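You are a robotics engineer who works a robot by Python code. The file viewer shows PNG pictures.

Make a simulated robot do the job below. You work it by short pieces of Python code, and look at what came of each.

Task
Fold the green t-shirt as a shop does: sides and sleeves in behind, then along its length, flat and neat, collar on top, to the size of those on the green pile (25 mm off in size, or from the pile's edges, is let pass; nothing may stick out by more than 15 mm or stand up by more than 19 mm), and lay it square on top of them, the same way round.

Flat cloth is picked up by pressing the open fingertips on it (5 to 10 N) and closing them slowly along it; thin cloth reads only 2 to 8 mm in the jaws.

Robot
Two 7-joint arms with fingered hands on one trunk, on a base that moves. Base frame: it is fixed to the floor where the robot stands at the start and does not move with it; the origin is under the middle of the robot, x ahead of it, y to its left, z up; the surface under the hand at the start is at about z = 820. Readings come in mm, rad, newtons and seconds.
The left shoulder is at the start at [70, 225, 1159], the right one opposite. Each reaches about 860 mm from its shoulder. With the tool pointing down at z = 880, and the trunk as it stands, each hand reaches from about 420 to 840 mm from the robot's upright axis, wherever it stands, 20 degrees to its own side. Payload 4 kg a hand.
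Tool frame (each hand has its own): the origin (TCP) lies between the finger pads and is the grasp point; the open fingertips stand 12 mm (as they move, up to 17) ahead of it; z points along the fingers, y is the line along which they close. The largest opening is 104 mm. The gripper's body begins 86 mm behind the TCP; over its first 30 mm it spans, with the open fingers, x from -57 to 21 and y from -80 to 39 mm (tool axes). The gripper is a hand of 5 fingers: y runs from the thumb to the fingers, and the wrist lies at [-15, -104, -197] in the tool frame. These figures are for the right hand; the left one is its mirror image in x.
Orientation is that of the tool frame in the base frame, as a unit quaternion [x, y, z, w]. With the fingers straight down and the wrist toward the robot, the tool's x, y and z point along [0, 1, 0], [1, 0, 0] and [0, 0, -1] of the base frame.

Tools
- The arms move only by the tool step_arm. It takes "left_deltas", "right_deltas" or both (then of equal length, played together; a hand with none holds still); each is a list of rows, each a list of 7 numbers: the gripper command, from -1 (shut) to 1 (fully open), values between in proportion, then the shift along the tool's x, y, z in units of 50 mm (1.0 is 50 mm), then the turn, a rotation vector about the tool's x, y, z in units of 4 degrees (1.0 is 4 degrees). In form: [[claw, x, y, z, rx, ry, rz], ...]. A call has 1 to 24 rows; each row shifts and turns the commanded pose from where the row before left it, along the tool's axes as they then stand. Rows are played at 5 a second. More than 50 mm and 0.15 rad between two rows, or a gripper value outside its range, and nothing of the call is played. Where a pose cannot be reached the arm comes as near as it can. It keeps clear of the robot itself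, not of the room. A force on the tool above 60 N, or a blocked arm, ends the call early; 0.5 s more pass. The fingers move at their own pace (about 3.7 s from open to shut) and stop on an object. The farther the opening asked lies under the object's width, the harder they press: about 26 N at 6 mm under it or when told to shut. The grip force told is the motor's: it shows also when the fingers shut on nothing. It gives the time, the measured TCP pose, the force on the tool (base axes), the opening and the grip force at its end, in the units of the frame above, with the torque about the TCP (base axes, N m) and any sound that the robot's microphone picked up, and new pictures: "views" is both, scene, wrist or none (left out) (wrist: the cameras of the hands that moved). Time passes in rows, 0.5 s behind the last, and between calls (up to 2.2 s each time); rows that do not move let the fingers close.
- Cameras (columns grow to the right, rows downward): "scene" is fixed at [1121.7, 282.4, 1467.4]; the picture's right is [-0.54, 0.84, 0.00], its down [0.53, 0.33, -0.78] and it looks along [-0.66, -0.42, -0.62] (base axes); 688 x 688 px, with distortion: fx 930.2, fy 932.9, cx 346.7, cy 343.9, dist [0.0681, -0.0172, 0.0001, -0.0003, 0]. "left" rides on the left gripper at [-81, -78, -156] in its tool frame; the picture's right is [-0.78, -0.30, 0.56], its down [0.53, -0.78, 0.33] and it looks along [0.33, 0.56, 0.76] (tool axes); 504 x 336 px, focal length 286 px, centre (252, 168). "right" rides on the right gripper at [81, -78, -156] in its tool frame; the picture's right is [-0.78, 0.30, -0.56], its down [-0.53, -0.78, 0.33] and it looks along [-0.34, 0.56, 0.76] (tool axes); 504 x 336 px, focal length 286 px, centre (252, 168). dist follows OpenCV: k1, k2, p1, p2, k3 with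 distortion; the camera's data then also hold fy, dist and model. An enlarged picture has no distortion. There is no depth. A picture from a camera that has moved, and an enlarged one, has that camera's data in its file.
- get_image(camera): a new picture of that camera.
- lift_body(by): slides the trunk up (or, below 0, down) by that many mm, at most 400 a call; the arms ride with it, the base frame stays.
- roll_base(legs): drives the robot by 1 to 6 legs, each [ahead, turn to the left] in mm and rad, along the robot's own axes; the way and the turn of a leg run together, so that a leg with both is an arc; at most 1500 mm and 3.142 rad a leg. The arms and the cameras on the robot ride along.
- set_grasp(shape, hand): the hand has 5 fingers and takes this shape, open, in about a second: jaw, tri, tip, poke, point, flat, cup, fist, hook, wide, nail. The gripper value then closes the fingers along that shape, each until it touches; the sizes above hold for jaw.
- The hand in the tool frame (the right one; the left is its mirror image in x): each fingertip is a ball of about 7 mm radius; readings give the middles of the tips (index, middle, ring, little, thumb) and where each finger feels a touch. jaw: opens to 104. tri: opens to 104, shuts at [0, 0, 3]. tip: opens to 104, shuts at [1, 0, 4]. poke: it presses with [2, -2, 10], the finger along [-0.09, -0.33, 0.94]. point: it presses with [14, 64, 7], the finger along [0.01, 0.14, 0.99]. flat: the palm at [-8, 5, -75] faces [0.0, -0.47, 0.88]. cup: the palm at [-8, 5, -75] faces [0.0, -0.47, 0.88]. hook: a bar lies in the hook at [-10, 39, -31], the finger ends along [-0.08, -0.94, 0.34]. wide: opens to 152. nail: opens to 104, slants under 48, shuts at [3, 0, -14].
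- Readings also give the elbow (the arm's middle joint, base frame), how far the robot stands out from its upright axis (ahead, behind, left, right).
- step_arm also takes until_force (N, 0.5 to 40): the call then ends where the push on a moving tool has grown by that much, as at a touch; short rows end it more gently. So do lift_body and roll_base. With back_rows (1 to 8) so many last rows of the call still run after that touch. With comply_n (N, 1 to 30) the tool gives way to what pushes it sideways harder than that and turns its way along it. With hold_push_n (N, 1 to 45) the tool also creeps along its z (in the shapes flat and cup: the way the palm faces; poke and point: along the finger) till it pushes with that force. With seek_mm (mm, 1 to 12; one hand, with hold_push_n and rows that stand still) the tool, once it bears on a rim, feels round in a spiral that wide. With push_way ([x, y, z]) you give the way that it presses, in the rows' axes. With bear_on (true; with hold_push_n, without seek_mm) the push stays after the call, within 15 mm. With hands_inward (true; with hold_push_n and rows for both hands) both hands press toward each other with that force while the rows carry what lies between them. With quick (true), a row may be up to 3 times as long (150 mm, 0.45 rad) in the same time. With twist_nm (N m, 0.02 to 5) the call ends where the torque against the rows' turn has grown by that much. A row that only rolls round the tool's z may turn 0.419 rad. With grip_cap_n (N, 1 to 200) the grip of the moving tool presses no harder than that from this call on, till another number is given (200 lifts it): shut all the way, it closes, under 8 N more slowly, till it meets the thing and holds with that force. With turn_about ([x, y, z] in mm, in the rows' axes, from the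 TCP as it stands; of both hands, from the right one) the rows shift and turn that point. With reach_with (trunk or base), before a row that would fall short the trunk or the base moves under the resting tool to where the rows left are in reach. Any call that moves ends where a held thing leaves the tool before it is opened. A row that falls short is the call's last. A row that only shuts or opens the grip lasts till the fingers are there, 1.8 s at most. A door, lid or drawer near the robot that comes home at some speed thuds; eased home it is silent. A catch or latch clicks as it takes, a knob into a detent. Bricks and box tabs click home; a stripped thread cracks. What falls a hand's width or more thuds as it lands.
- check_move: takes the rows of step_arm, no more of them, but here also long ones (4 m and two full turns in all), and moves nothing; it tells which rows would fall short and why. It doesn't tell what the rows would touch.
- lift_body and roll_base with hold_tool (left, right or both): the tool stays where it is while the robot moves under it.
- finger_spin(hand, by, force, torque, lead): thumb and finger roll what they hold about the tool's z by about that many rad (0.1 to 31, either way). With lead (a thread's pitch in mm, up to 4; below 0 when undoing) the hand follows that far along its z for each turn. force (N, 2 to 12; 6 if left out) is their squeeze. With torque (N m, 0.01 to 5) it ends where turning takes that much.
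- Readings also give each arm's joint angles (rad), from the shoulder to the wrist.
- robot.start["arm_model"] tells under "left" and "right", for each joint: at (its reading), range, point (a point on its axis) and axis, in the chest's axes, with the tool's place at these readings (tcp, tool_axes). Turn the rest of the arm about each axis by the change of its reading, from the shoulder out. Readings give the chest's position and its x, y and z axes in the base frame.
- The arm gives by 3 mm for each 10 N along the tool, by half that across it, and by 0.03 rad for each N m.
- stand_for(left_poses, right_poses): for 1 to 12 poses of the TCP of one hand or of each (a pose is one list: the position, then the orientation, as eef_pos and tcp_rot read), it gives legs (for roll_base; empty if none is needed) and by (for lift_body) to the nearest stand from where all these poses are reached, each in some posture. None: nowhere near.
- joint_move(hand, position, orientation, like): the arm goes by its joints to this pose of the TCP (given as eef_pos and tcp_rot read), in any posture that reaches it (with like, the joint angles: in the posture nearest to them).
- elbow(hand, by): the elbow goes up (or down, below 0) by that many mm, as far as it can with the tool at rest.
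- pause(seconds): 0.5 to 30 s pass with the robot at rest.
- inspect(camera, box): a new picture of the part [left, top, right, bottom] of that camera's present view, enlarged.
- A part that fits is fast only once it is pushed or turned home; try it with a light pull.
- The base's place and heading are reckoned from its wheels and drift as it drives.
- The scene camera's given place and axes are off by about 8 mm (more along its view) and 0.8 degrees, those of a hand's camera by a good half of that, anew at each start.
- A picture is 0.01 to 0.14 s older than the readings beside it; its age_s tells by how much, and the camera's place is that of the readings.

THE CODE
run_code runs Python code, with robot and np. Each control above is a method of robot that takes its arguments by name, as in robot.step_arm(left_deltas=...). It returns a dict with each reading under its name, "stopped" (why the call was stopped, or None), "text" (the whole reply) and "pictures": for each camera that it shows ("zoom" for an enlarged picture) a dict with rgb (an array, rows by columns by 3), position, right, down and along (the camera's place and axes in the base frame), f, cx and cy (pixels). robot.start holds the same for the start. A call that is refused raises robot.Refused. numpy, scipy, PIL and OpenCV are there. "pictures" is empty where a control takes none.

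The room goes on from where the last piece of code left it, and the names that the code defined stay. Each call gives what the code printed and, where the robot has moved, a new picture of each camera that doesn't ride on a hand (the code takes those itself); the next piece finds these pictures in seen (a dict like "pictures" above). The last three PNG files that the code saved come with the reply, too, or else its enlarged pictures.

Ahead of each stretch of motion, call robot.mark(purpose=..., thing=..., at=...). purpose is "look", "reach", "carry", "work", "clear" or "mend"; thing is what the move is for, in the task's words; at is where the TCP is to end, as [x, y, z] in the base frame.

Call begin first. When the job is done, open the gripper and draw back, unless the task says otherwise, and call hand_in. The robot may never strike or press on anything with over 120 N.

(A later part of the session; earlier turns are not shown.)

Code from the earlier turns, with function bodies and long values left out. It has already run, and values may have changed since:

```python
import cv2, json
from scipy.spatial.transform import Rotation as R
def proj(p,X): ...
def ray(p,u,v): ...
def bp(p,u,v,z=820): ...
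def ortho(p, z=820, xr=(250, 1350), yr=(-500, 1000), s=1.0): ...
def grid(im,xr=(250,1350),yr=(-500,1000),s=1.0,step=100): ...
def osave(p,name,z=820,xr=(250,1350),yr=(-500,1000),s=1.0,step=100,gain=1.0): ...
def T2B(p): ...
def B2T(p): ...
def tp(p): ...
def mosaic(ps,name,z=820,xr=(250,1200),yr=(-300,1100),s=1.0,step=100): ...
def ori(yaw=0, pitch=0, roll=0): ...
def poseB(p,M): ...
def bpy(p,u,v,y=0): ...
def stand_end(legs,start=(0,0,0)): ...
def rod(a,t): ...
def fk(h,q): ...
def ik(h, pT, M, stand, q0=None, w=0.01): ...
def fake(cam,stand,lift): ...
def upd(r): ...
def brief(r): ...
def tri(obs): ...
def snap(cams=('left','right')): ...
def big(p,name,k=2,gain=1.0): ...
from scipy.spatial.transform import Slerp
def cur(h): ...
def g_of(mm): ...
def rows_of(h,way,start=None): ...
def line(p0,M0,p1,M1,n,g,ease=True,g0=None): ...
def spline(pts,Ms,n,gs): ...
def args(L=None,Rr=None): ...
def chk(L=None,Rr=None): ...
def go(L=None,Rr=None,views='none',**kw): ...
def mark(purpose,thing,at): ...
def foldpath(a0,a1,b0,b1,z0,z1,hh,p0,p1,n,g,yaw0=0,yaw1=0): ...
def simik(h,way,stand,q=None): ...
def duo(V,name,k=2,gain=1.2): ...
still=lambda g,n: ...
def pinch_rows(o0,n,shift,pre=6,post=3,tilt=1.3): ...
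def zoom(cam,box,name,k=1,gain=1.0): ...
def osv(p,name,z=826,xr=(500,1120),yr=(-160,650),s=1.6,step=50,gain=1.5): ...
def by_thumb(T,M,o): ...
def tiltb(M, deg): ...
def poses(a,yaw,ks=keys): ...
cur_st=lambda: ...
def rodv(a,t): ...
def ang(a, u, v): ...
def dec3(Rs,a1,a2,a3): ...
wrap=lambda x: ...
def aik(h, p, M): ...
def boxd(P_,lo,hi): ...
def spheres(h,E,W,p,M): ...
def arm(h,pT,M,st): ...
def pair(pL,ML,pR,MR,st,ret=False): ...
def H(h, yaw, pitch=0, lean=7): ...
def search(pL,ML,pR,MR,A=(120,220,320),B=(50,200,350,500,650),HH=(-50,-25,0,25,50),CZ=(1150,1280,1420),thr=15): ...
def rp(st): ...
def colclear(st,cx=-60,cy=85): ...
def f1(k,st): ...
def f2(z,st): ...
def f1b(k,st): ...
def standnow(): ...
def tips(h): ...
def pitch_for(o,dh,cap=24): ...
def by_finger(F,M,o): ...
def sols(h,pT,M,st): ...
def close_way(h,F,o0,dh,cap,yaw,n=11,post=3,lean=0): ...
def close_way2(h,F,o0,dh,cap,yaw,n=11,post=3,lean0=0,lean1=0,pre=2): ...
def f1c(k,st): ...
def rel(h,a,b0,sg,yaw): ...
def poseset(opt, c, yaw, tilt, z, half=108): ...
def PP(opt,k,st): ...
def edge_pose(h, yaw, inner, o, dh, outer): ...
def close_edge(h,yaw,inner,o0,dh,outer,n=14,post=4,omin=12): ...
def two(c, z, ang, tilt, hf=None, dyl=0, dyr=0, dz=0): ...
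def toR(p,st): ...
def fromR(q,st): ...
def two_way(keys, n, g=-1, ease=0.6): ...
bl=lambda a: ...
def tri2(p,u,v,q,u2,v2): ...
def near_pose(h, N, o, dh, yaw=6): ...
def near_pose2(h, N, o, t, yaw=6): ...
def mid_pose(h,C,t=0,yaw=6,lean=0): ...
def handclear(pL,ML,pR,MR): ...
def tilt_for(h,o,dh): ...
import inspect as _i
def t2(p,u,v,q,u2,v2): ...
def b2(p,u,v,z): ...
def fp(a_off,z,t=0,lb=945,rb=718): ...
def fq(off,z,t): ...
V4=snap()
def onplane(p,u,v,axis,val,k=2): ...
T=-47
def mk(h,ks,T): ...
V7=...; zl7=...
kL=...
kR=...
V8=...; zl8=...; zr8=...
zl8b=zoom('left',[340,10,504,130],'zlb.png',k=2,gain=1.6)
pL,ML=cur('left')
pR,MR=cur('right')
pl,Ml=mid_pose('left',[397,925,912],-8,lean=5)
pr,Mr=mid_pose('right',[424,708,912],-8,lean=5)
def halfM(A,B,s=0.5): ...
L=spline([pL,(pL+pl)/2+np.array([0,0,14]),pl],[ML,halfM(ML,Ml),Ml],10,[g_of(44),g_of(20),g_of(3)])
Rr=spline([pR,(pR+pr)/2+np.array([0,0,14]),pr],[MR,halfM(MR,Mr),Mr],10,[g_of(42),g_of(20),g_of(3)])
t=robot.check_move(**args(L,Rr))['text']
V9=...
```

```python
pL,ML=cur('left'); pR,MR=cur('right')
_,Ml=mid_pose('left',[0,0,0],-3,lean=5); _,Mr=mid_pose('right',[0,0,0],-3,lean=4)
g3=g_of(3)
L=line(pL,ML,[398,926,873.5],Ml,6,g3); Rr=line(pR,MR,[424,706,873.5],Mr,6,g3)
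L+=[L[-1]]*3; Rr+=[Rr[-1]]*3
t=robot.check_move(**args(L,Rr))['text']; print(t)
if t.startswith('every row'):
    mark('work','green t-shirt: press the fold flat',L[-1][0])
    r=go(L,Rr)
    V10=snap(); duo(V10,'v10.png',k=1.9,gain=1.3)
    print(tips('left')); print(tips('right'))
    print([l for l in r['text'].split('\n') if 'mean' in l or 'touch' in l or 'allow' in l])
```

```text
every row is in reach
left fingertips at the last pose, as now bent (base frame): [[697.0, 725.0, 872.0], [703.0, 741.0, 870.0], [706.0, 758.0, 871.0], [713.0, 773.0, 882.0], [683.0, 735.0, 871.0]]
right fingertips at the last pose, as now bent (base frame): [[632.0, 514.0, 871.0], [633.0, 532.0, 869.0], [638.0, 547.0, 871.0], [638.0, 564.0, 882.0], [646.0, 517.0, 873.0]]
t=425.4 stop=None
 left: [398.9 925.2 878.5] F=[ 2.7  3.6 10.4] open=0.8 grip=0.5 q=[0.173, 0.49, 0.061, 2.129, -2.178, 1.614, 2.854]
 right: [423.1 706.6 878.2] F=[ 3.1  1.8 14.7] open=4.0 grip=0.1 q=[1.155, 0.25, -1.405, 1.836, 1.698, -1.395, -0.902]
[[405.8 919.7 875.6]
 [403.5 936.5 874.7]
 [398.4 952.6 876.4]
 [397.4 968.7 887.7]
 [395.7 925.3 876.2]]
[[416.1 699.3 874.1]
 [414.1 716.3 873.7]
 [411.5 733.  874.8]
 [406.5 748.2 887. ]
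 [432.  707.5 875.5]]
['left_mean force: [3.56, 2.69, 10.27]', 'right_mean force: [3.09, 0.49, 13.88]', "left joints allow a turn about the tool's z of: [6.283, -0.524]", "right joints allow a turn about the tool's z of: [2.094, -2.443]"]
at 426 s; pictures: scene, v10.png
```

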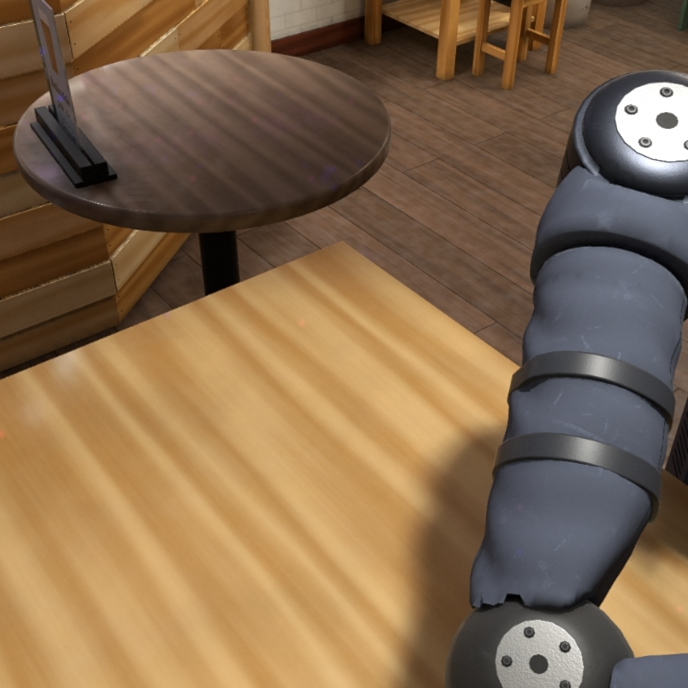

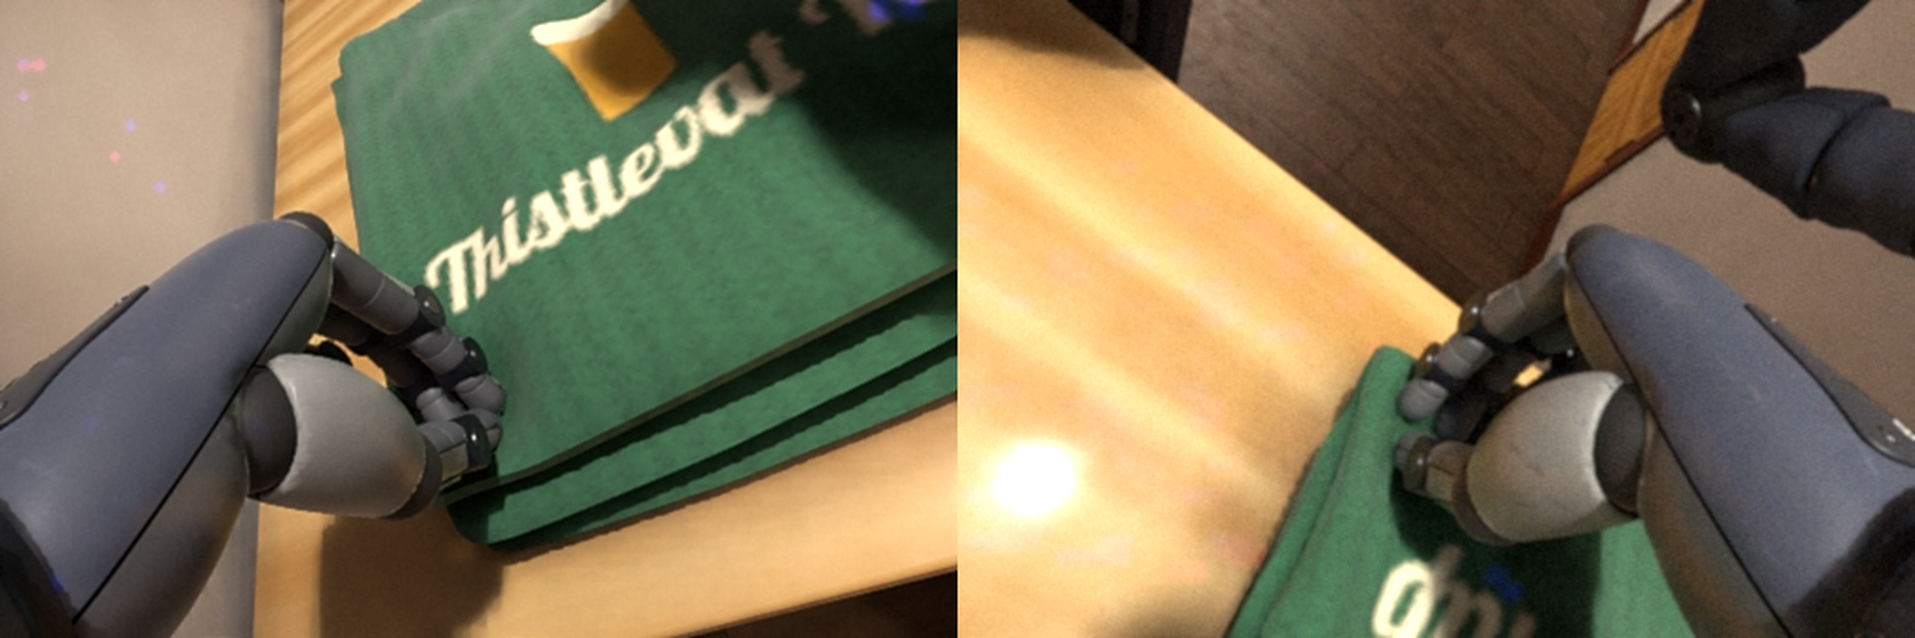

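```python
pL,ML=cur('left'); pR,MR=cur('right')
pl,Ml=mid_pose('left',[540,945,965],0,lean=0); pr,Mr=mid_pose('right',[575,735,965],0,lean=0)
g=g_of(14)
L=spline([pL,pL+[2,0,35],(pL+pl)/2+np.array([0,0,36]),pl],[ML,ML,halfM(ML,Ml),Ml],11,g)
Rr=spline([pR,pR+[2,0,35],(pR+pr)/2+np.array([0,0,36]),pr],[MR,MR,halfM(MR,Mr),Mr],11,g)
t=robot.check_move(**args(L,Rr))['text']; print(t)
pl2,Ml2=mid_pose('left',[675,955,885],0,lean=0); pr2,Mr2=mid_pose('right',[700,745,885],0,lean=0)
print(robot.check_move(**args(L+line(pl,Ml,pl2,Ml2,8,g),Rr+line(pr,Mr,pr2,Mr2,8,g)))['text'])
print([ (j['range']) for j in robot.start['arm_model']['left']['joints']] if 'joints' in robot.start['arm_model']['left'] else robot.start['arm_model']['left'])
```

```text
every row is in reach
left fingertips at the last pose, as now bent (base frame): [[836.0, 696.0, 959.0], [840.0, 713.0, 959.0], [840.0, 731.0, 961.0], [846.0, 745.0, 973.0], [827.0, 705.0, 960.0]]
right fingertips at the last pose, as now bent (base frame): [[783.0, 490.0, 960.0], [787.0, 507.0, 961.0], [790.0, 523.0, 963.0], [791.0, 539.0, 976.0], [801.0, 492.0, 961.0]]
every row is in reach
left fingertips at the last pose, as now bent (base frame): [[966.0, 659.0, 877.0], [969.0, 676.0, 877.0], [969.0, 693.0, 880.0], [975.0, 707.0, 892.0], [956.0, 667.0, 879.0]]
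right fingertips at the last pose, as now bent (base frame): [[904.0, 457.0, 880.0], [908.0, 473.0, 881.0], [911.0, 489.0, 883.0], [912.0, 505.0, 896.0], [922.0, 458.0, 881.0]]
{'at': [1.42262, 0.94771, -0.87808, 1.89368, 1.16204, -1.70396, 0.76271], 'range': [[-1.15192, 2.96706], [-0.40143, 2.56563], [-2.56563, 2.56563], [0.03491, 2.51327], [-2.86234, 2.86234], [-2.00713, 2.00713], [-3.00197, 3.00197]], 'point': [[69.8, 155.0, 0.1], [69.8, 225.0, 0.1], [127.0, 305.4, -8.4], [274.5, 484.0, -17.5], [338.8, 428.7, 37.7], [442.7, 284.7, 151.3], [475.8, 284.6, 107.4]], 'axis': [[0.0, -1.0, 0.0], [0.1476, 0.0, 0.9891], [-0.5771, -0.8121, 0.0861], [0.3994, -0.3726, -0.8376], [-0.4925, 0.6835, -0.5388], [-0.5509, -0.7241, -0.415], [-0.6024, 0.0009, 0.7982]], 'slides': [False, False, False, False, False, False, False], 'tcp': [547.3, 269.4, -45.8], 'tool_axes': [[-0.0008, 1.0, -0.0017], [1.0, 0.0008, 0.0008], [0.0008, -0.0017, -1.0]]}
at 426 s; pictures: scene
```

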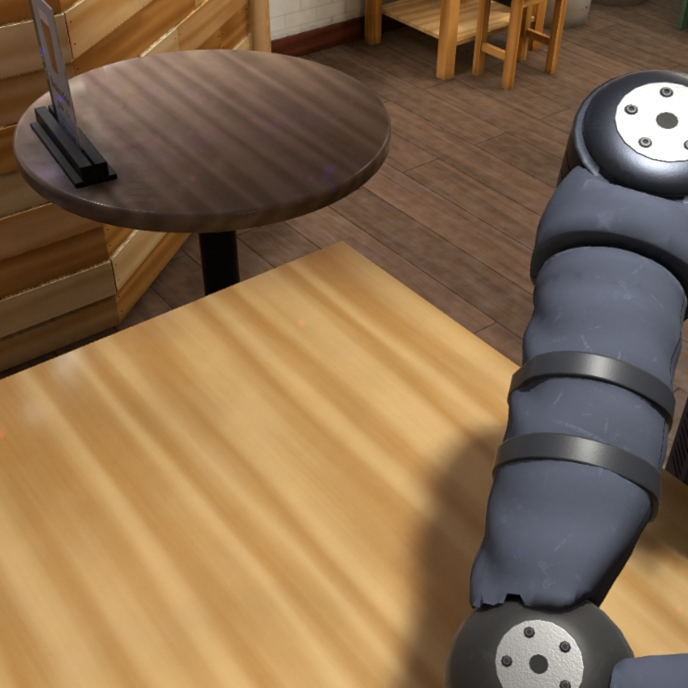

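```python
pL,ML=cur('left'); pR,MR=cur('right')
_,Mla=mid_pose('left',[0,0,0],-5,lean=3)
L=line(pL,ML,[402,927,935],Mla,4,g); Rr=line(pR,MR,[428,708,935],halfM(MR,Mr),4,g)
mark('clear','green t-shirt: lift off the fold',L[-1][0])
r=go(L,Rr)
V11=snap(); zl11=zoom('left',[200,150,504,336],'zl.png',k=2,gain=1.7); zl11b=zoom('left',[190,0,504,210],'x.png',k=2,gain=1.7); zr11=zoom('right',[110,150,330,336],'x.png',k=2,gain=1.5)
pL,ML=cur('left'); pR,MR=cur('right')
L=spline([pL,(pL+pl)/2+np.array([0,0,8]),pl],[ML,halfM(ML,Ml),Ml],8,g)
Rr=spline([pR,(pR+pr)/2+np.array([0,0,8]),pr],[MR,halfM(MR,Mr),Mr],8,g)
t=robot.check_move(**args(L,Rr))['text']; print(t[:60])
if t.startswith('every row'):
    mark('reach','green t-shirt: the shoulders, to smooth them',pl)
    r=go(L,Rr)
    V12=snap(); duo(V12,'v12.png',k=1.9,gain=1.3)
    osv(V12['left'],'ol.png',z=878,xr=(440,820),yr=(680,1040),s=2.5,step=20,gain=1.4)
    big(zl11,'zl.png',2,1.7)
```

```text
t=427.1 stop=None
 left: [401.3 928.  930.1] F=[ 0.6  1.6 -1.1] open=13.5 grip=0.1 q=[0.298, 0.517, 0.066, 2.176, -2.124, 1.723, 2.95]
 right: [428.1 708.3 931.1] F=[2.5 0.7 0.7] open=15.0 grip=0.0 q=[1.22, 0.26, -1.314, 1.876, 1.784, -1.445, -0.859]
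every row is in reach
left fingertips at the last pose, as n
t=429.2 stop=None
 left: [540.8 945.  968.9] F=[-1.9  0.5 -0.3] open=13.5 grip=0.0 q=[0.74, 0.293, -0.278, 1.822, -2.398, 1.773, 3.011]
 right: [575.7 735.  968. ] F=[0.9 1.  0.6] open=14.2 grip=0.0 q=[1.295, 0.426, -1.189, 1.592, 1.951, -1.651, -1.241]
at 429 s; pictures: scene, v12.png, ol.png, zl.png
```

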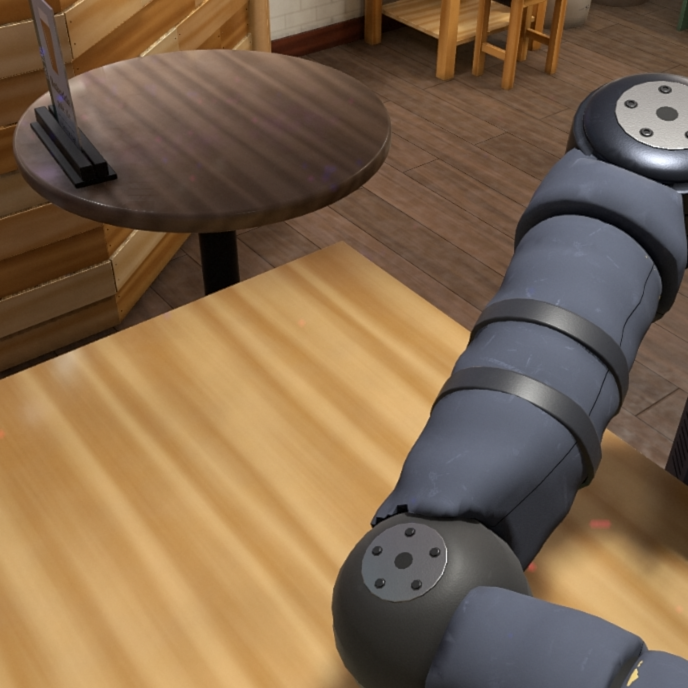

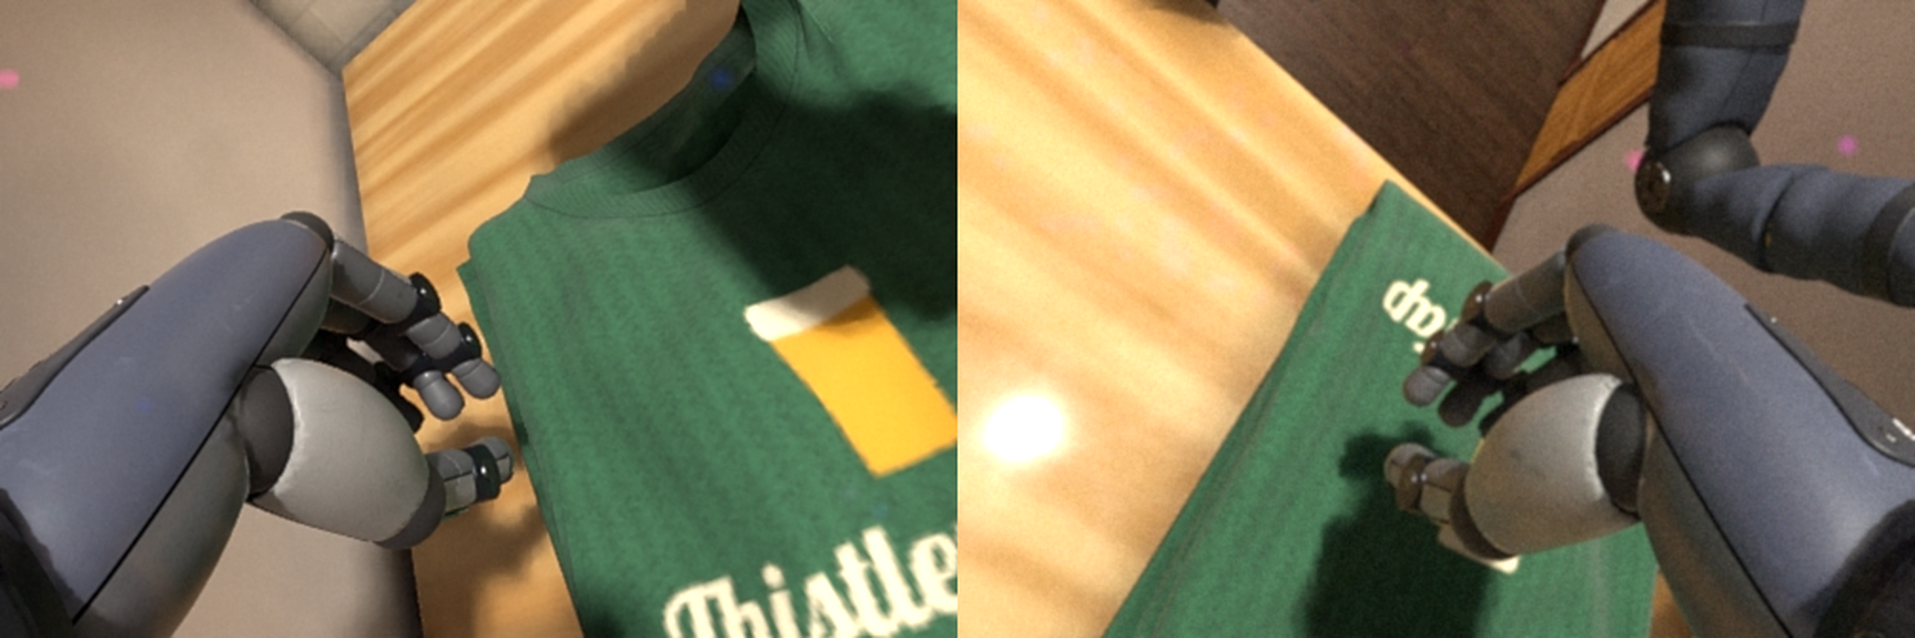

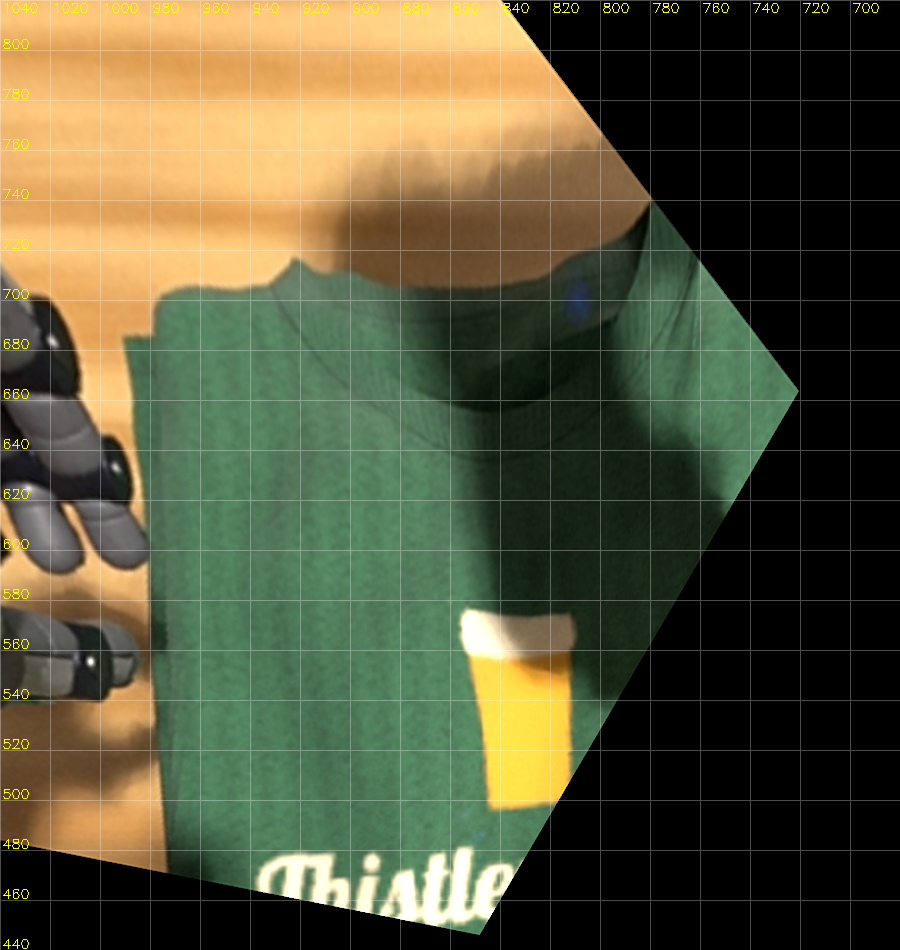

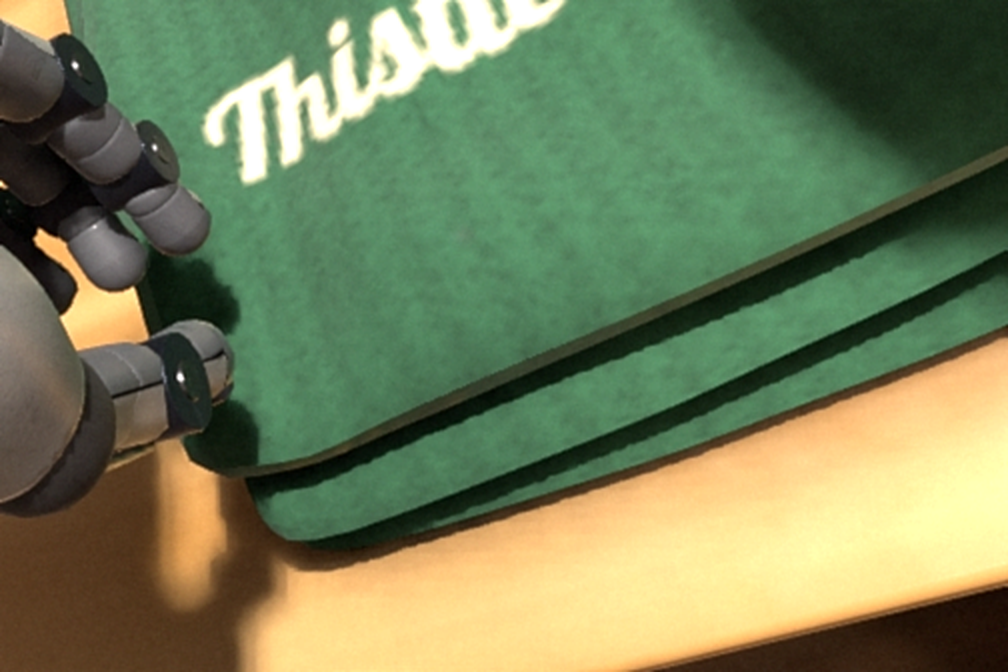

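```python
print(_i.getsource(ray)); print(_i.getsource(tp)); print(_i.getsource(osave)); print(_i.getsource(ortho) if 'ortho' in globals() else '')
def zz(cam,box): return robot.inspect(camera=cam,box=box)['pictures']['zoom']
Z12l=[zz('left',b) for b in ([230,0,420,127],[340,0,504,110],[230,100,420,227],[340,90,504,200],[260,200,460,336],[340,190,504,300])]
Z12r=[zz('right',b) for b in ([130,80,330,213],[70,200,270,336],[200,200,400,336])]
big(Z12l[0],'a.png',2,1.6); big(Z12l[1],'b.png',2,2.2); big(Z12r[0],'c.png',2,1.2)
```

```text
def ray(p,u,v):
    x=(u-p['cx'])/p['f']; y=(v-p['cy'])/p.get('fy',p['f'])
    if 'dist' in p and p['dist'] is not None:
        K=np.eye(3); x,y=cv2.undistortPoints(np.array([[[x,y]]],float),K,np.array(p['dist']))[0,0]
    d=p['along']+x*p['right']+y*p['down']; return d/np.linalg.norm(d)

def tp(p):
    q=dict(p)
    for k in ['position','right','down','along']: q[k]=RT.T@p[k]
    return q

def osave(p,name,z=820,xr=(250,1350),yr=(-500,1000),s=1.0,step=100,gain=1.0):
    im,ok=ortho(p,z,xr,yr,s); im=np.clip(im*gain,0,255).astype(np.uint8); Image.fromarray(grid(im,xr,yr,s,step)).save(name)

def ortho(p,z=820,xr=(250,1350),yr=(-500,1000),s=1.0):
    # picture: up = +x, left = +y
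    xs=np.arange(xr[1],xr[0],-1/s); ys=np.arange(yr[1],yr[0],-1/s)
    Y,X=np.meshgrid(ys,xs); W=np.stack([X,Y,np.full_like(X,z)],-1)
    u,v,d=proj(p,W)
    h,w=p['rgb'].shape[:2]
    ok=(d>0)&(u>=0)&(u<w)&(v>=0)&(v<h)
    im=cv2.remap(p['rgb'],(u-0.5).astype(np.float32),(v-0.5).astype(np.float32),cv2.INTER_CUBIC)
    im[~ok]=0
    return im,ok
at 429 s; pictures: a.png, b.png, c.png
```

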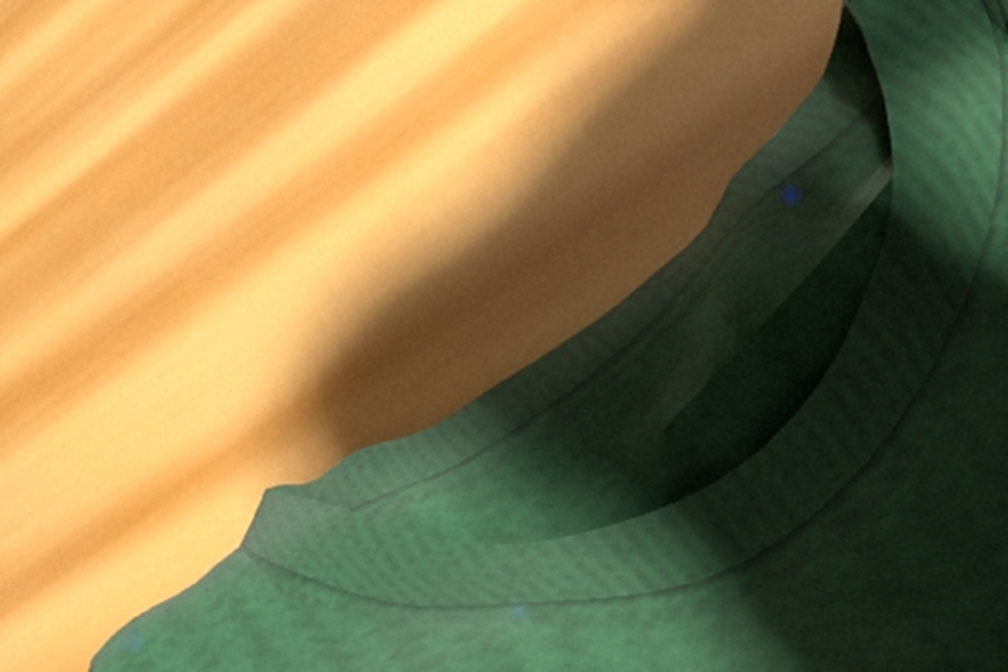

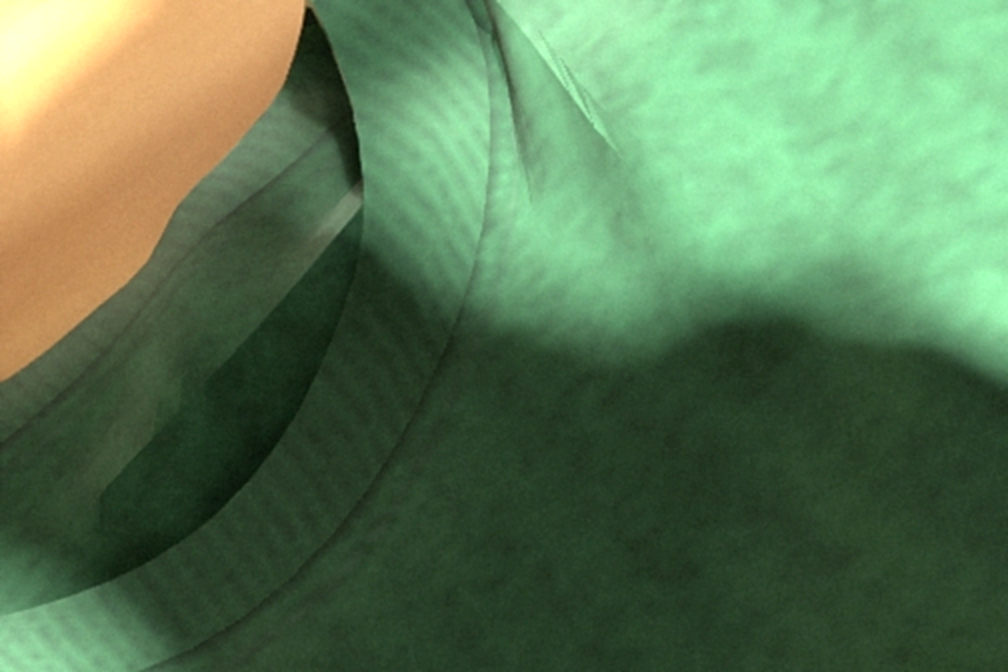

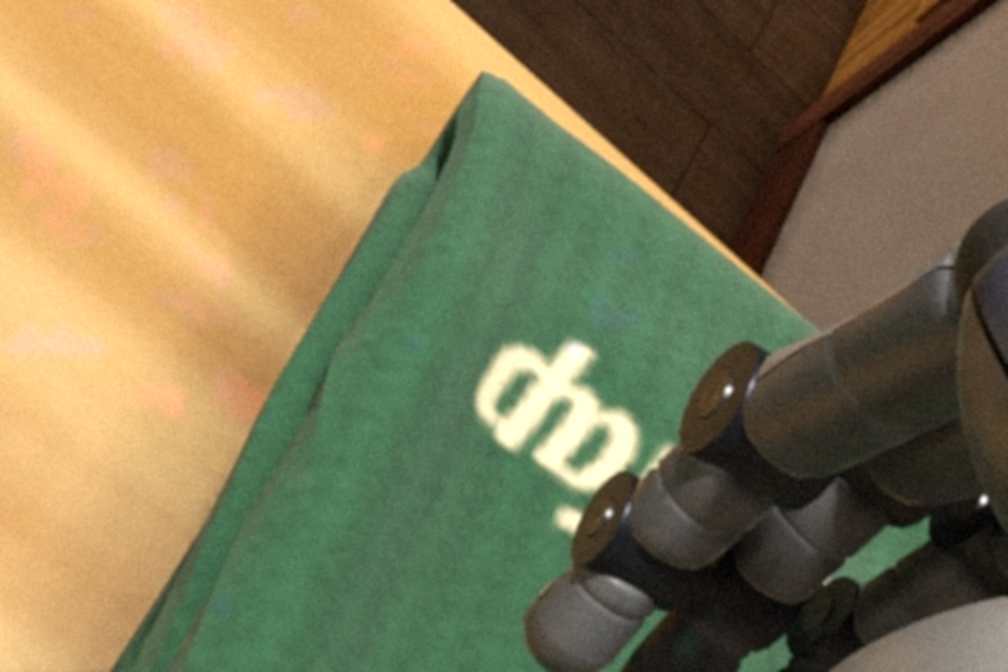

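```python
from scipy import ndimage as ndi
def green(p):
    im=p['rgb'].astype(np.float32)+1
    g=(im[...,1]>im[...,0]*1.15)&(im[...,1]>im[...,2]*1.1)
    pr=(im[...,0]>170)&(im[...,1]>150)
    return g
def mosaic(ps,z,xr,yr,s):
    out=None
    for p in ps:
        q=dict(p); im=p['rgb'].astype(np.float32)
        xs=np.arange(xr[1],xr[0],-1/s); ys=np.arange(yr[1],yr[0],-1/s)
        Y,X=np.meshgrid(ys,xs); W=np.stack([X,Y,np.full_like(X,z)],-1)
        u,v,d=proj(tp(p),W); h,w=im.shape[:2]
        ok=(d>0)&(u>=2)&(u<w-2)&(v>=2)&(v<h-2)
        if '_hp' not in p:
            l=np.log(cv2.GaussianBlur(im[...,1]*.6+im[...,0]*.2+im[...,2]*.2,(0,0),0.8)+4); p['_hp']=l
        o=cv2.remap(p['_hp'],(u-0.5).astype(np.float32),(v-0.5).astype(np.float32),cv2.INTER_LINEAR)
        okf=ok.astype(np.float32)
        a=cv2.GaussianBlur(o*okf,(0,0),0.9*s)/(cv2.GaussianBlur(okf,(0,0),0.9*s)+1e-6)
        b=cv2.GaussianBlur(o*okf,(0,0),3.0*s)/(cv2.GaussianBlur(okf,(0,0),3.0*s)+1e-6)
        hp=np.tanh((a-b)/0.03)*okf
        if out is None: out=hp; O=ok
        else: out=np.where(ok,hp,out); O=O|ok
    return out,O
def sweep(groups,xr,yr,zs,s=1.0,win=9):
    C=[];N=[]
    for z in zs:
        Ms=[mosaic(g,z,xr,yr,s) for g in groups]; c=0; n=0
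        for i in range(len(Ms)):
            for j in range(i):
                ok=(Ms[i][1]&Ms[j][1]).astype(np.float32); G=lambda x:cv2.GaussianBlur(x.astype(np.float32),(0,0),win*s)
                w=G(ok); ncc=G(Ms[i][0]*Ms[j][0]*ok)/np.sqrt(G(Ms[i][0]**2*ok)*G(Ms[j][0]**2*ok)+1e-6)
                c=c+np.where(w>0.5,np.maximum(ncc,0)**2,0); n=n+(w>0.5)
        C.append(c/np.maximum(n,1)**0.5)
    C=np.array(C); k=C.argmax(0); return np.array(zs)[k],np.sqrt(C.max(0))
def table(Z,Q,xr,yr,step=20,qmin=0.35):
    bs=list(range(yr[1]-10,yr[0],-step)); print('a\\b  '+' '.join(f'{b:4d}' for b in bs))
    for a in range(xr[1]-10,xr[0],-step):
        print(f'{a:4d} '+' '.join((f'{Z[xr[1]-a,yr[1]-b]:4.0f}' if Q[xr[1]-a,yr[1]-b]>qmin else '   .') for b in bs))
xr=(370,760); yr=(670,1000)
Z,Q=sweep([[V11['left'],zl11,zl11b],[V12['left']]+Z12l,[V9['left']]],xr,yr,list(range(856,914,1)),win=7)
table(Z,Q,xr,yr)
Z2,Q2=sweep([[V11['right'],zr11],[V12['right']]+Z12r,[V11['left'],zl11,zl11b],[V12['left']]+Z12l],xr,yr,list(range(856,914,1)),win=7)
table(Z2,Q2,xr,yr)
```

```text
a\b   990  970  950  930  910  890  870  850  830  810  790  770  750  730  710  690
 750  898  898  898  897  897  874  874  859    .    .    .    .    .    .    .    .
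 730  882  882  882  896  895  856  861  862  861    .    .    .    .    .    .    .
 710  877  880  877  877  878  874  863  868    .    .    .    .    .    .    .    .
 690  870  878  877  876  876  872  904  873    .    .    .    .    .    .    .    .
 670  864  877  883  881  877  878  876  875  878    .  858    .    .    .    .    .
 650  867  873  884  880  880  879  884  887  891  874  870    .    .    .    .    .
 630  862  881  886  881  891  884  881  895  892  880  875    .    .    .    .    .
 610  856  892  879  883  888  885  880  894  895  891  876  870    .    .    .    .
 590  859  868  881  888  889  886  890  892  900  901    .    .    .    .    .    .
 570  867  869  859  870  890  867  891  887  877  880  882    .    .    .    .    .
 550  874  881  863  867  866  894  894  895  901  879  885  901    .    .    .    .
 530    .  869  876  884  900  894  913  898  903  883  901  910    .    .    .    .
 510  860    .  878  882  898  906  913  902  884  899  897  856    .    .    .    .
 490  858    .  892  903  905  909  913  882  881  910  870  871  865  897    .    .
 470    .  870  893  882  908  889  885  881  907  913  897  903  904    .    .    .
 450  913    .    .  897  905  910  900  908  913  913  904  899  888    .    .    .
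 430  913    .    .    .  906  913  907  913  888  881  904  882    .    .    .    .
 410    .    .    .    .  910  913  913  913  911  905  912    .    .    .    .    .
 390    .    .    .    .    .  893  913  913  913  913  913    .    .    .    .    .
a\b   990  970  950  930  910  890  870  850  830  810  790  770  750  730  710  690
 750  898  898  913  913    .    .    .    .    .    .    .    .    .    .    .    .
 730  913  896  895  896  895  891  861  861    .    .    .    .    .    .    .    .
 710  896  880  896  889  890  892    .    .    .    .    .    .    .    .    .    .
 690  870  878  874  875    .  869  897  872  872    .    .    .    .    .    .    .
 670  864  858  881  878  876  856  912  872  873    .    .    .    .    .    .    .
 650  856  873  884  880  879  878  875    .  873  874    .    .  879    .    .    .
 630  862  878  886  881  885  883  876    .  873  875  873  875  880    .    .    .
 610  898  898  885  882  888  885  878    .  877  871  874  876    .    .    .    .
 590  856  860  887  888  889  886  881  879    .  871    .  878    .    .    .    .
 570  908  868  888  890  883  867  885  885  877  877  881    .    .  856    .    .
 550    .    .  860  868  891  869  894  894    .  878    .  893  881  856    .    .
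 530    .    .  878  884  888  893  893  870  902  885  906  892  878    .    .    .
 510  862    .  878  882  905  891  892  887  881  881  907  894  892    .    .  856
 490  857    .  889  882  882  889  889  882  881    .    .  884  879  880  881  892
 470    .  870    .  882  882  886  887  880    .    .  883  883  882  883  884  913
 450    .    .    .  884  863    .    .    .  875  877    .    .  883  883    .  890
 430  872  885  863  884  862  905  879  875  874    .    .    .    .    .    .  865
 410    .    .  856    .  861  866  900    .    .  906    .    .    .  896  873  874
 390    .  861    .  873    .    .  891    .    .  867  868  902  869    .  911  876
at 429 s; pictures: none, as the robot has not moved
```

```python
def T3(*obs): return tri([(p,u/k,v/k) for p,u,v,k in obs])
A=V12['left'];B=V9['left'];C=V8['left']
print('cup TL',T3((A,746,310,1.9),(B,573,97,1.9),(C,686,232,1.9)))
print('cup TR',T3((A,853,265,1.9),(B,660,70,1.9),(C,770,205,1.9)))
print('cup BL',T3((A,877,476,1.9),(B,645,183,1.9),(C,728,262,1.9)))
print('foam/beer L',T3((A,771,341,1.9),(B,590,115,1.9),(C,697,238,1.9)))
print('foam/beer R',T3((A,868,290,1.9),(B,666,82,1.9),(C,774,210,1.9)))
big(V11['left'],'a.png',2,1.5); big(zl11b,'b.png',2,1.6)
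osv(V12['right'],'or.png',z=878,xr=(360,700),yr=(640,1000),s=2.5,step=20,gain=1.3)
print(B2T(V11['left']['position']),B2T(V12['left']['position']),B2T(V12['right']['position']))
```

```text
cup TL (array([570.5, 854. , 892.4]), [0.9, 2.0, 1.3])
cup TR (array([574.5, 808.9, 877.2]), [1.7, 0.8, 1.8])
cup BL (array([497. , 842.5, 882.5]), [1.7, 1.4, 1.4])
foam/beer L (array([555.2, 850.7, 888.4]), [1.4, 1.5, 1.2])
foam/beer R (array([562.7, 809.7, 876.6]), [1.9, 1.3, 2.1])
[ 320.2  848.8 1085.5] [ 471.93  856.46 1125.2 ] [ 662.18  662.11 1124.  ]
at 429 s; pictures: a.png, b.png, or.png
```

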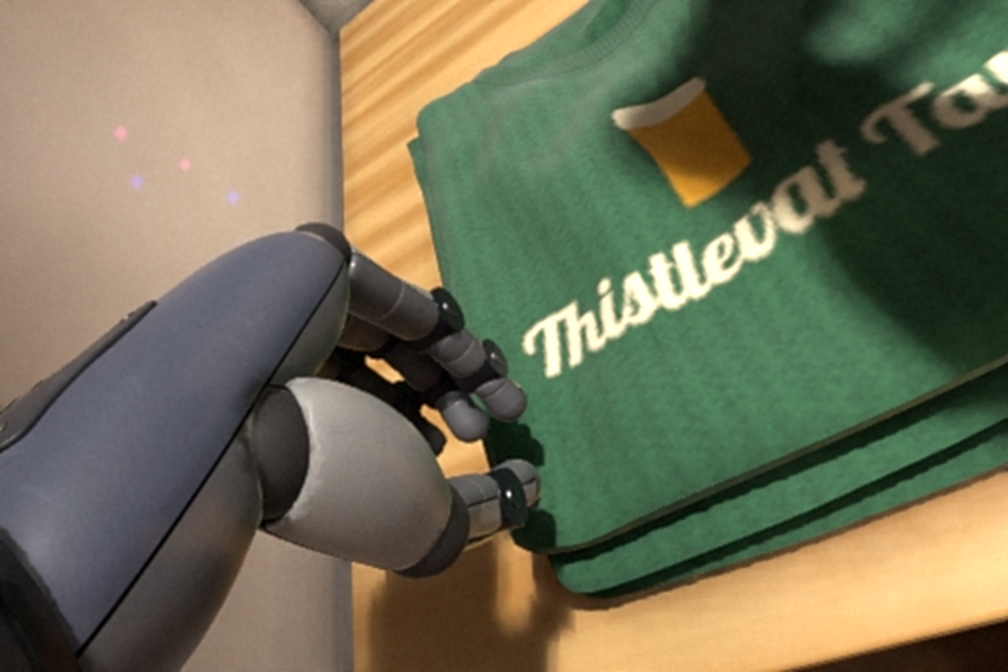

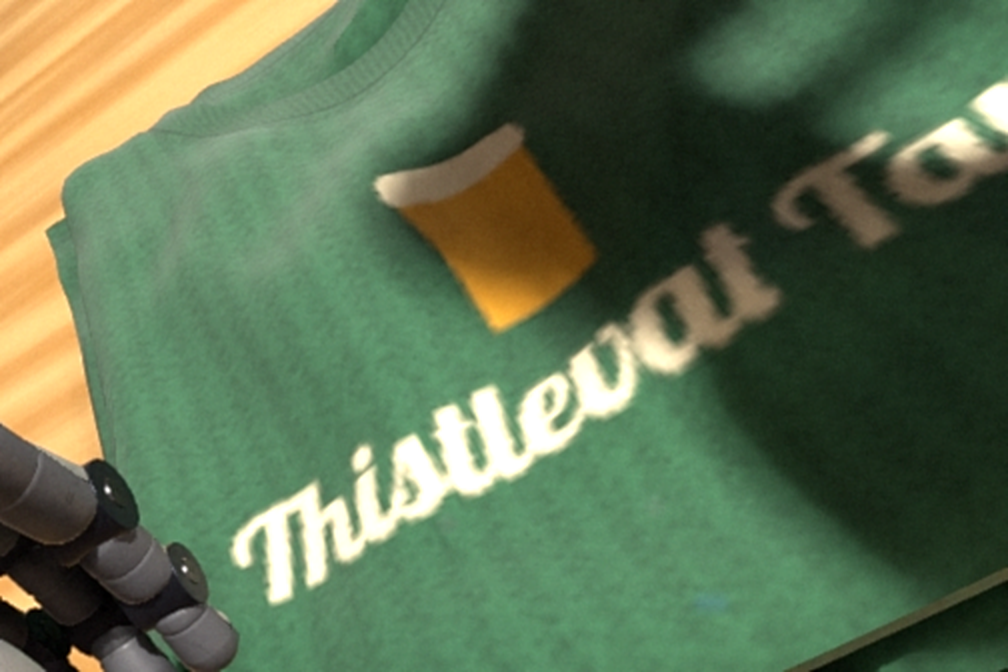

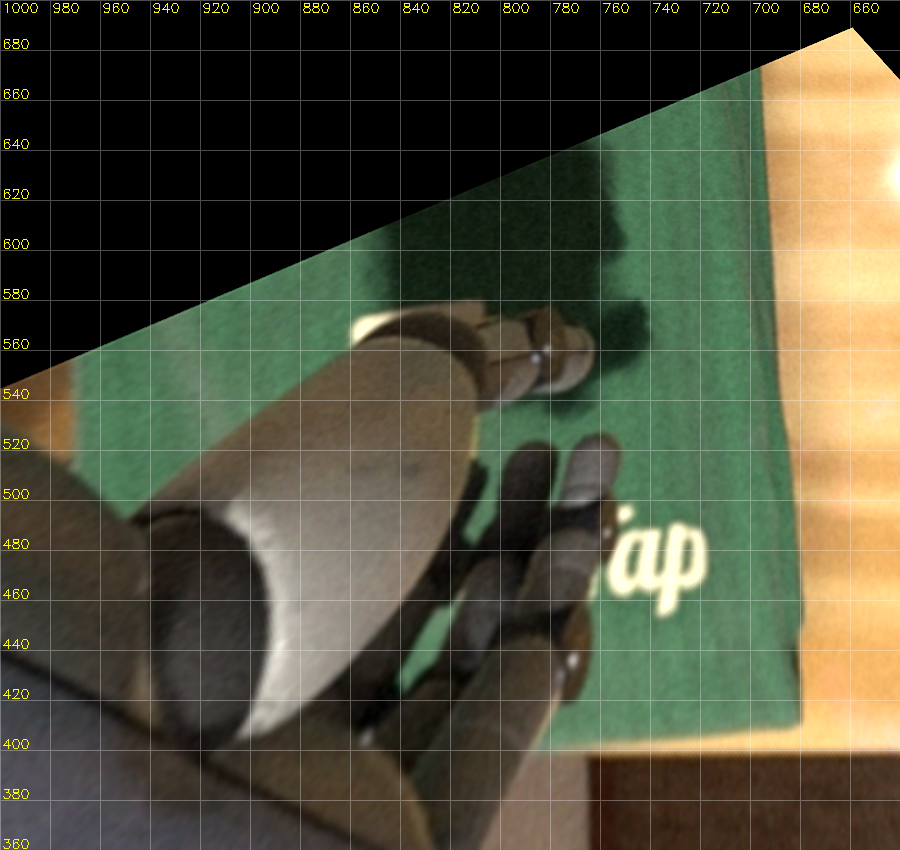

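```python
pL,ML=cur('left'); pR,MR=cur('right')
pl,Ml=mid_pose('left',[556,866,935],0,yaw=0,lean=4); pr,Mr=mid_pose('right',[700,738,945],0,lean=3)
L=line(pL,ML,pl,Ml,7,g); Rr=line(pR,MR,pr,Mr,7,g)
print(handclear(pl,Ml,pr,Mr), pair(pl,Ml,pr,Mr,standnow()))
t=robot.check_move(**args(L,Rr))['text']; print(t[:60])
if t.startswith('every row'):
    mark('reach','green t-shirt: humps on top, to press them flat',pl)
    r=go(L,Rr)
    V13=snap(); duo(V13,'v13.png',k=1.9,gain=1.3)
    Z13l=[zz('left',b) for b in ([230,0,420,127],[314,0,504,127],[314,110,504,237])]
    Z13r=[zz('right',b) for b in ([130,200,330,336],[150,90,350,223])]
    osv(V13['left'],'ol.png',z=880,xr=(440,820),yr=(660,1020),s=2.5,step=20,gain=1.4)
    osv(V13['right'],'or.png',z=880,xr=(440,820),yr=(660,1020),s=2.5,step=20,gain=1.4)
```

```text
(95, (np.int64(3), np.int64(3))) 94.61523803241542
every row is in reach
left fingertips at the last pose, as n
t=431.0 stop=None
 left: [555.8 865.8 937.9] F=[-1.5  0.9 -0.3] open=13.5 grip=0.1 q=[0.614, 0.159, -0.305, 1.918, -2.447, 1.799, 3.016]
 right: [699.8 737.3 948.2] F=[-0.5  1.5  0. ] open=14.2 grip=0.1 q=[1.333, 0.435, -1.203, 1.182, 1.922, -1.848, -1.588]
at 431 s; pictures: scene, v13.png, ol.png, or.png
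```

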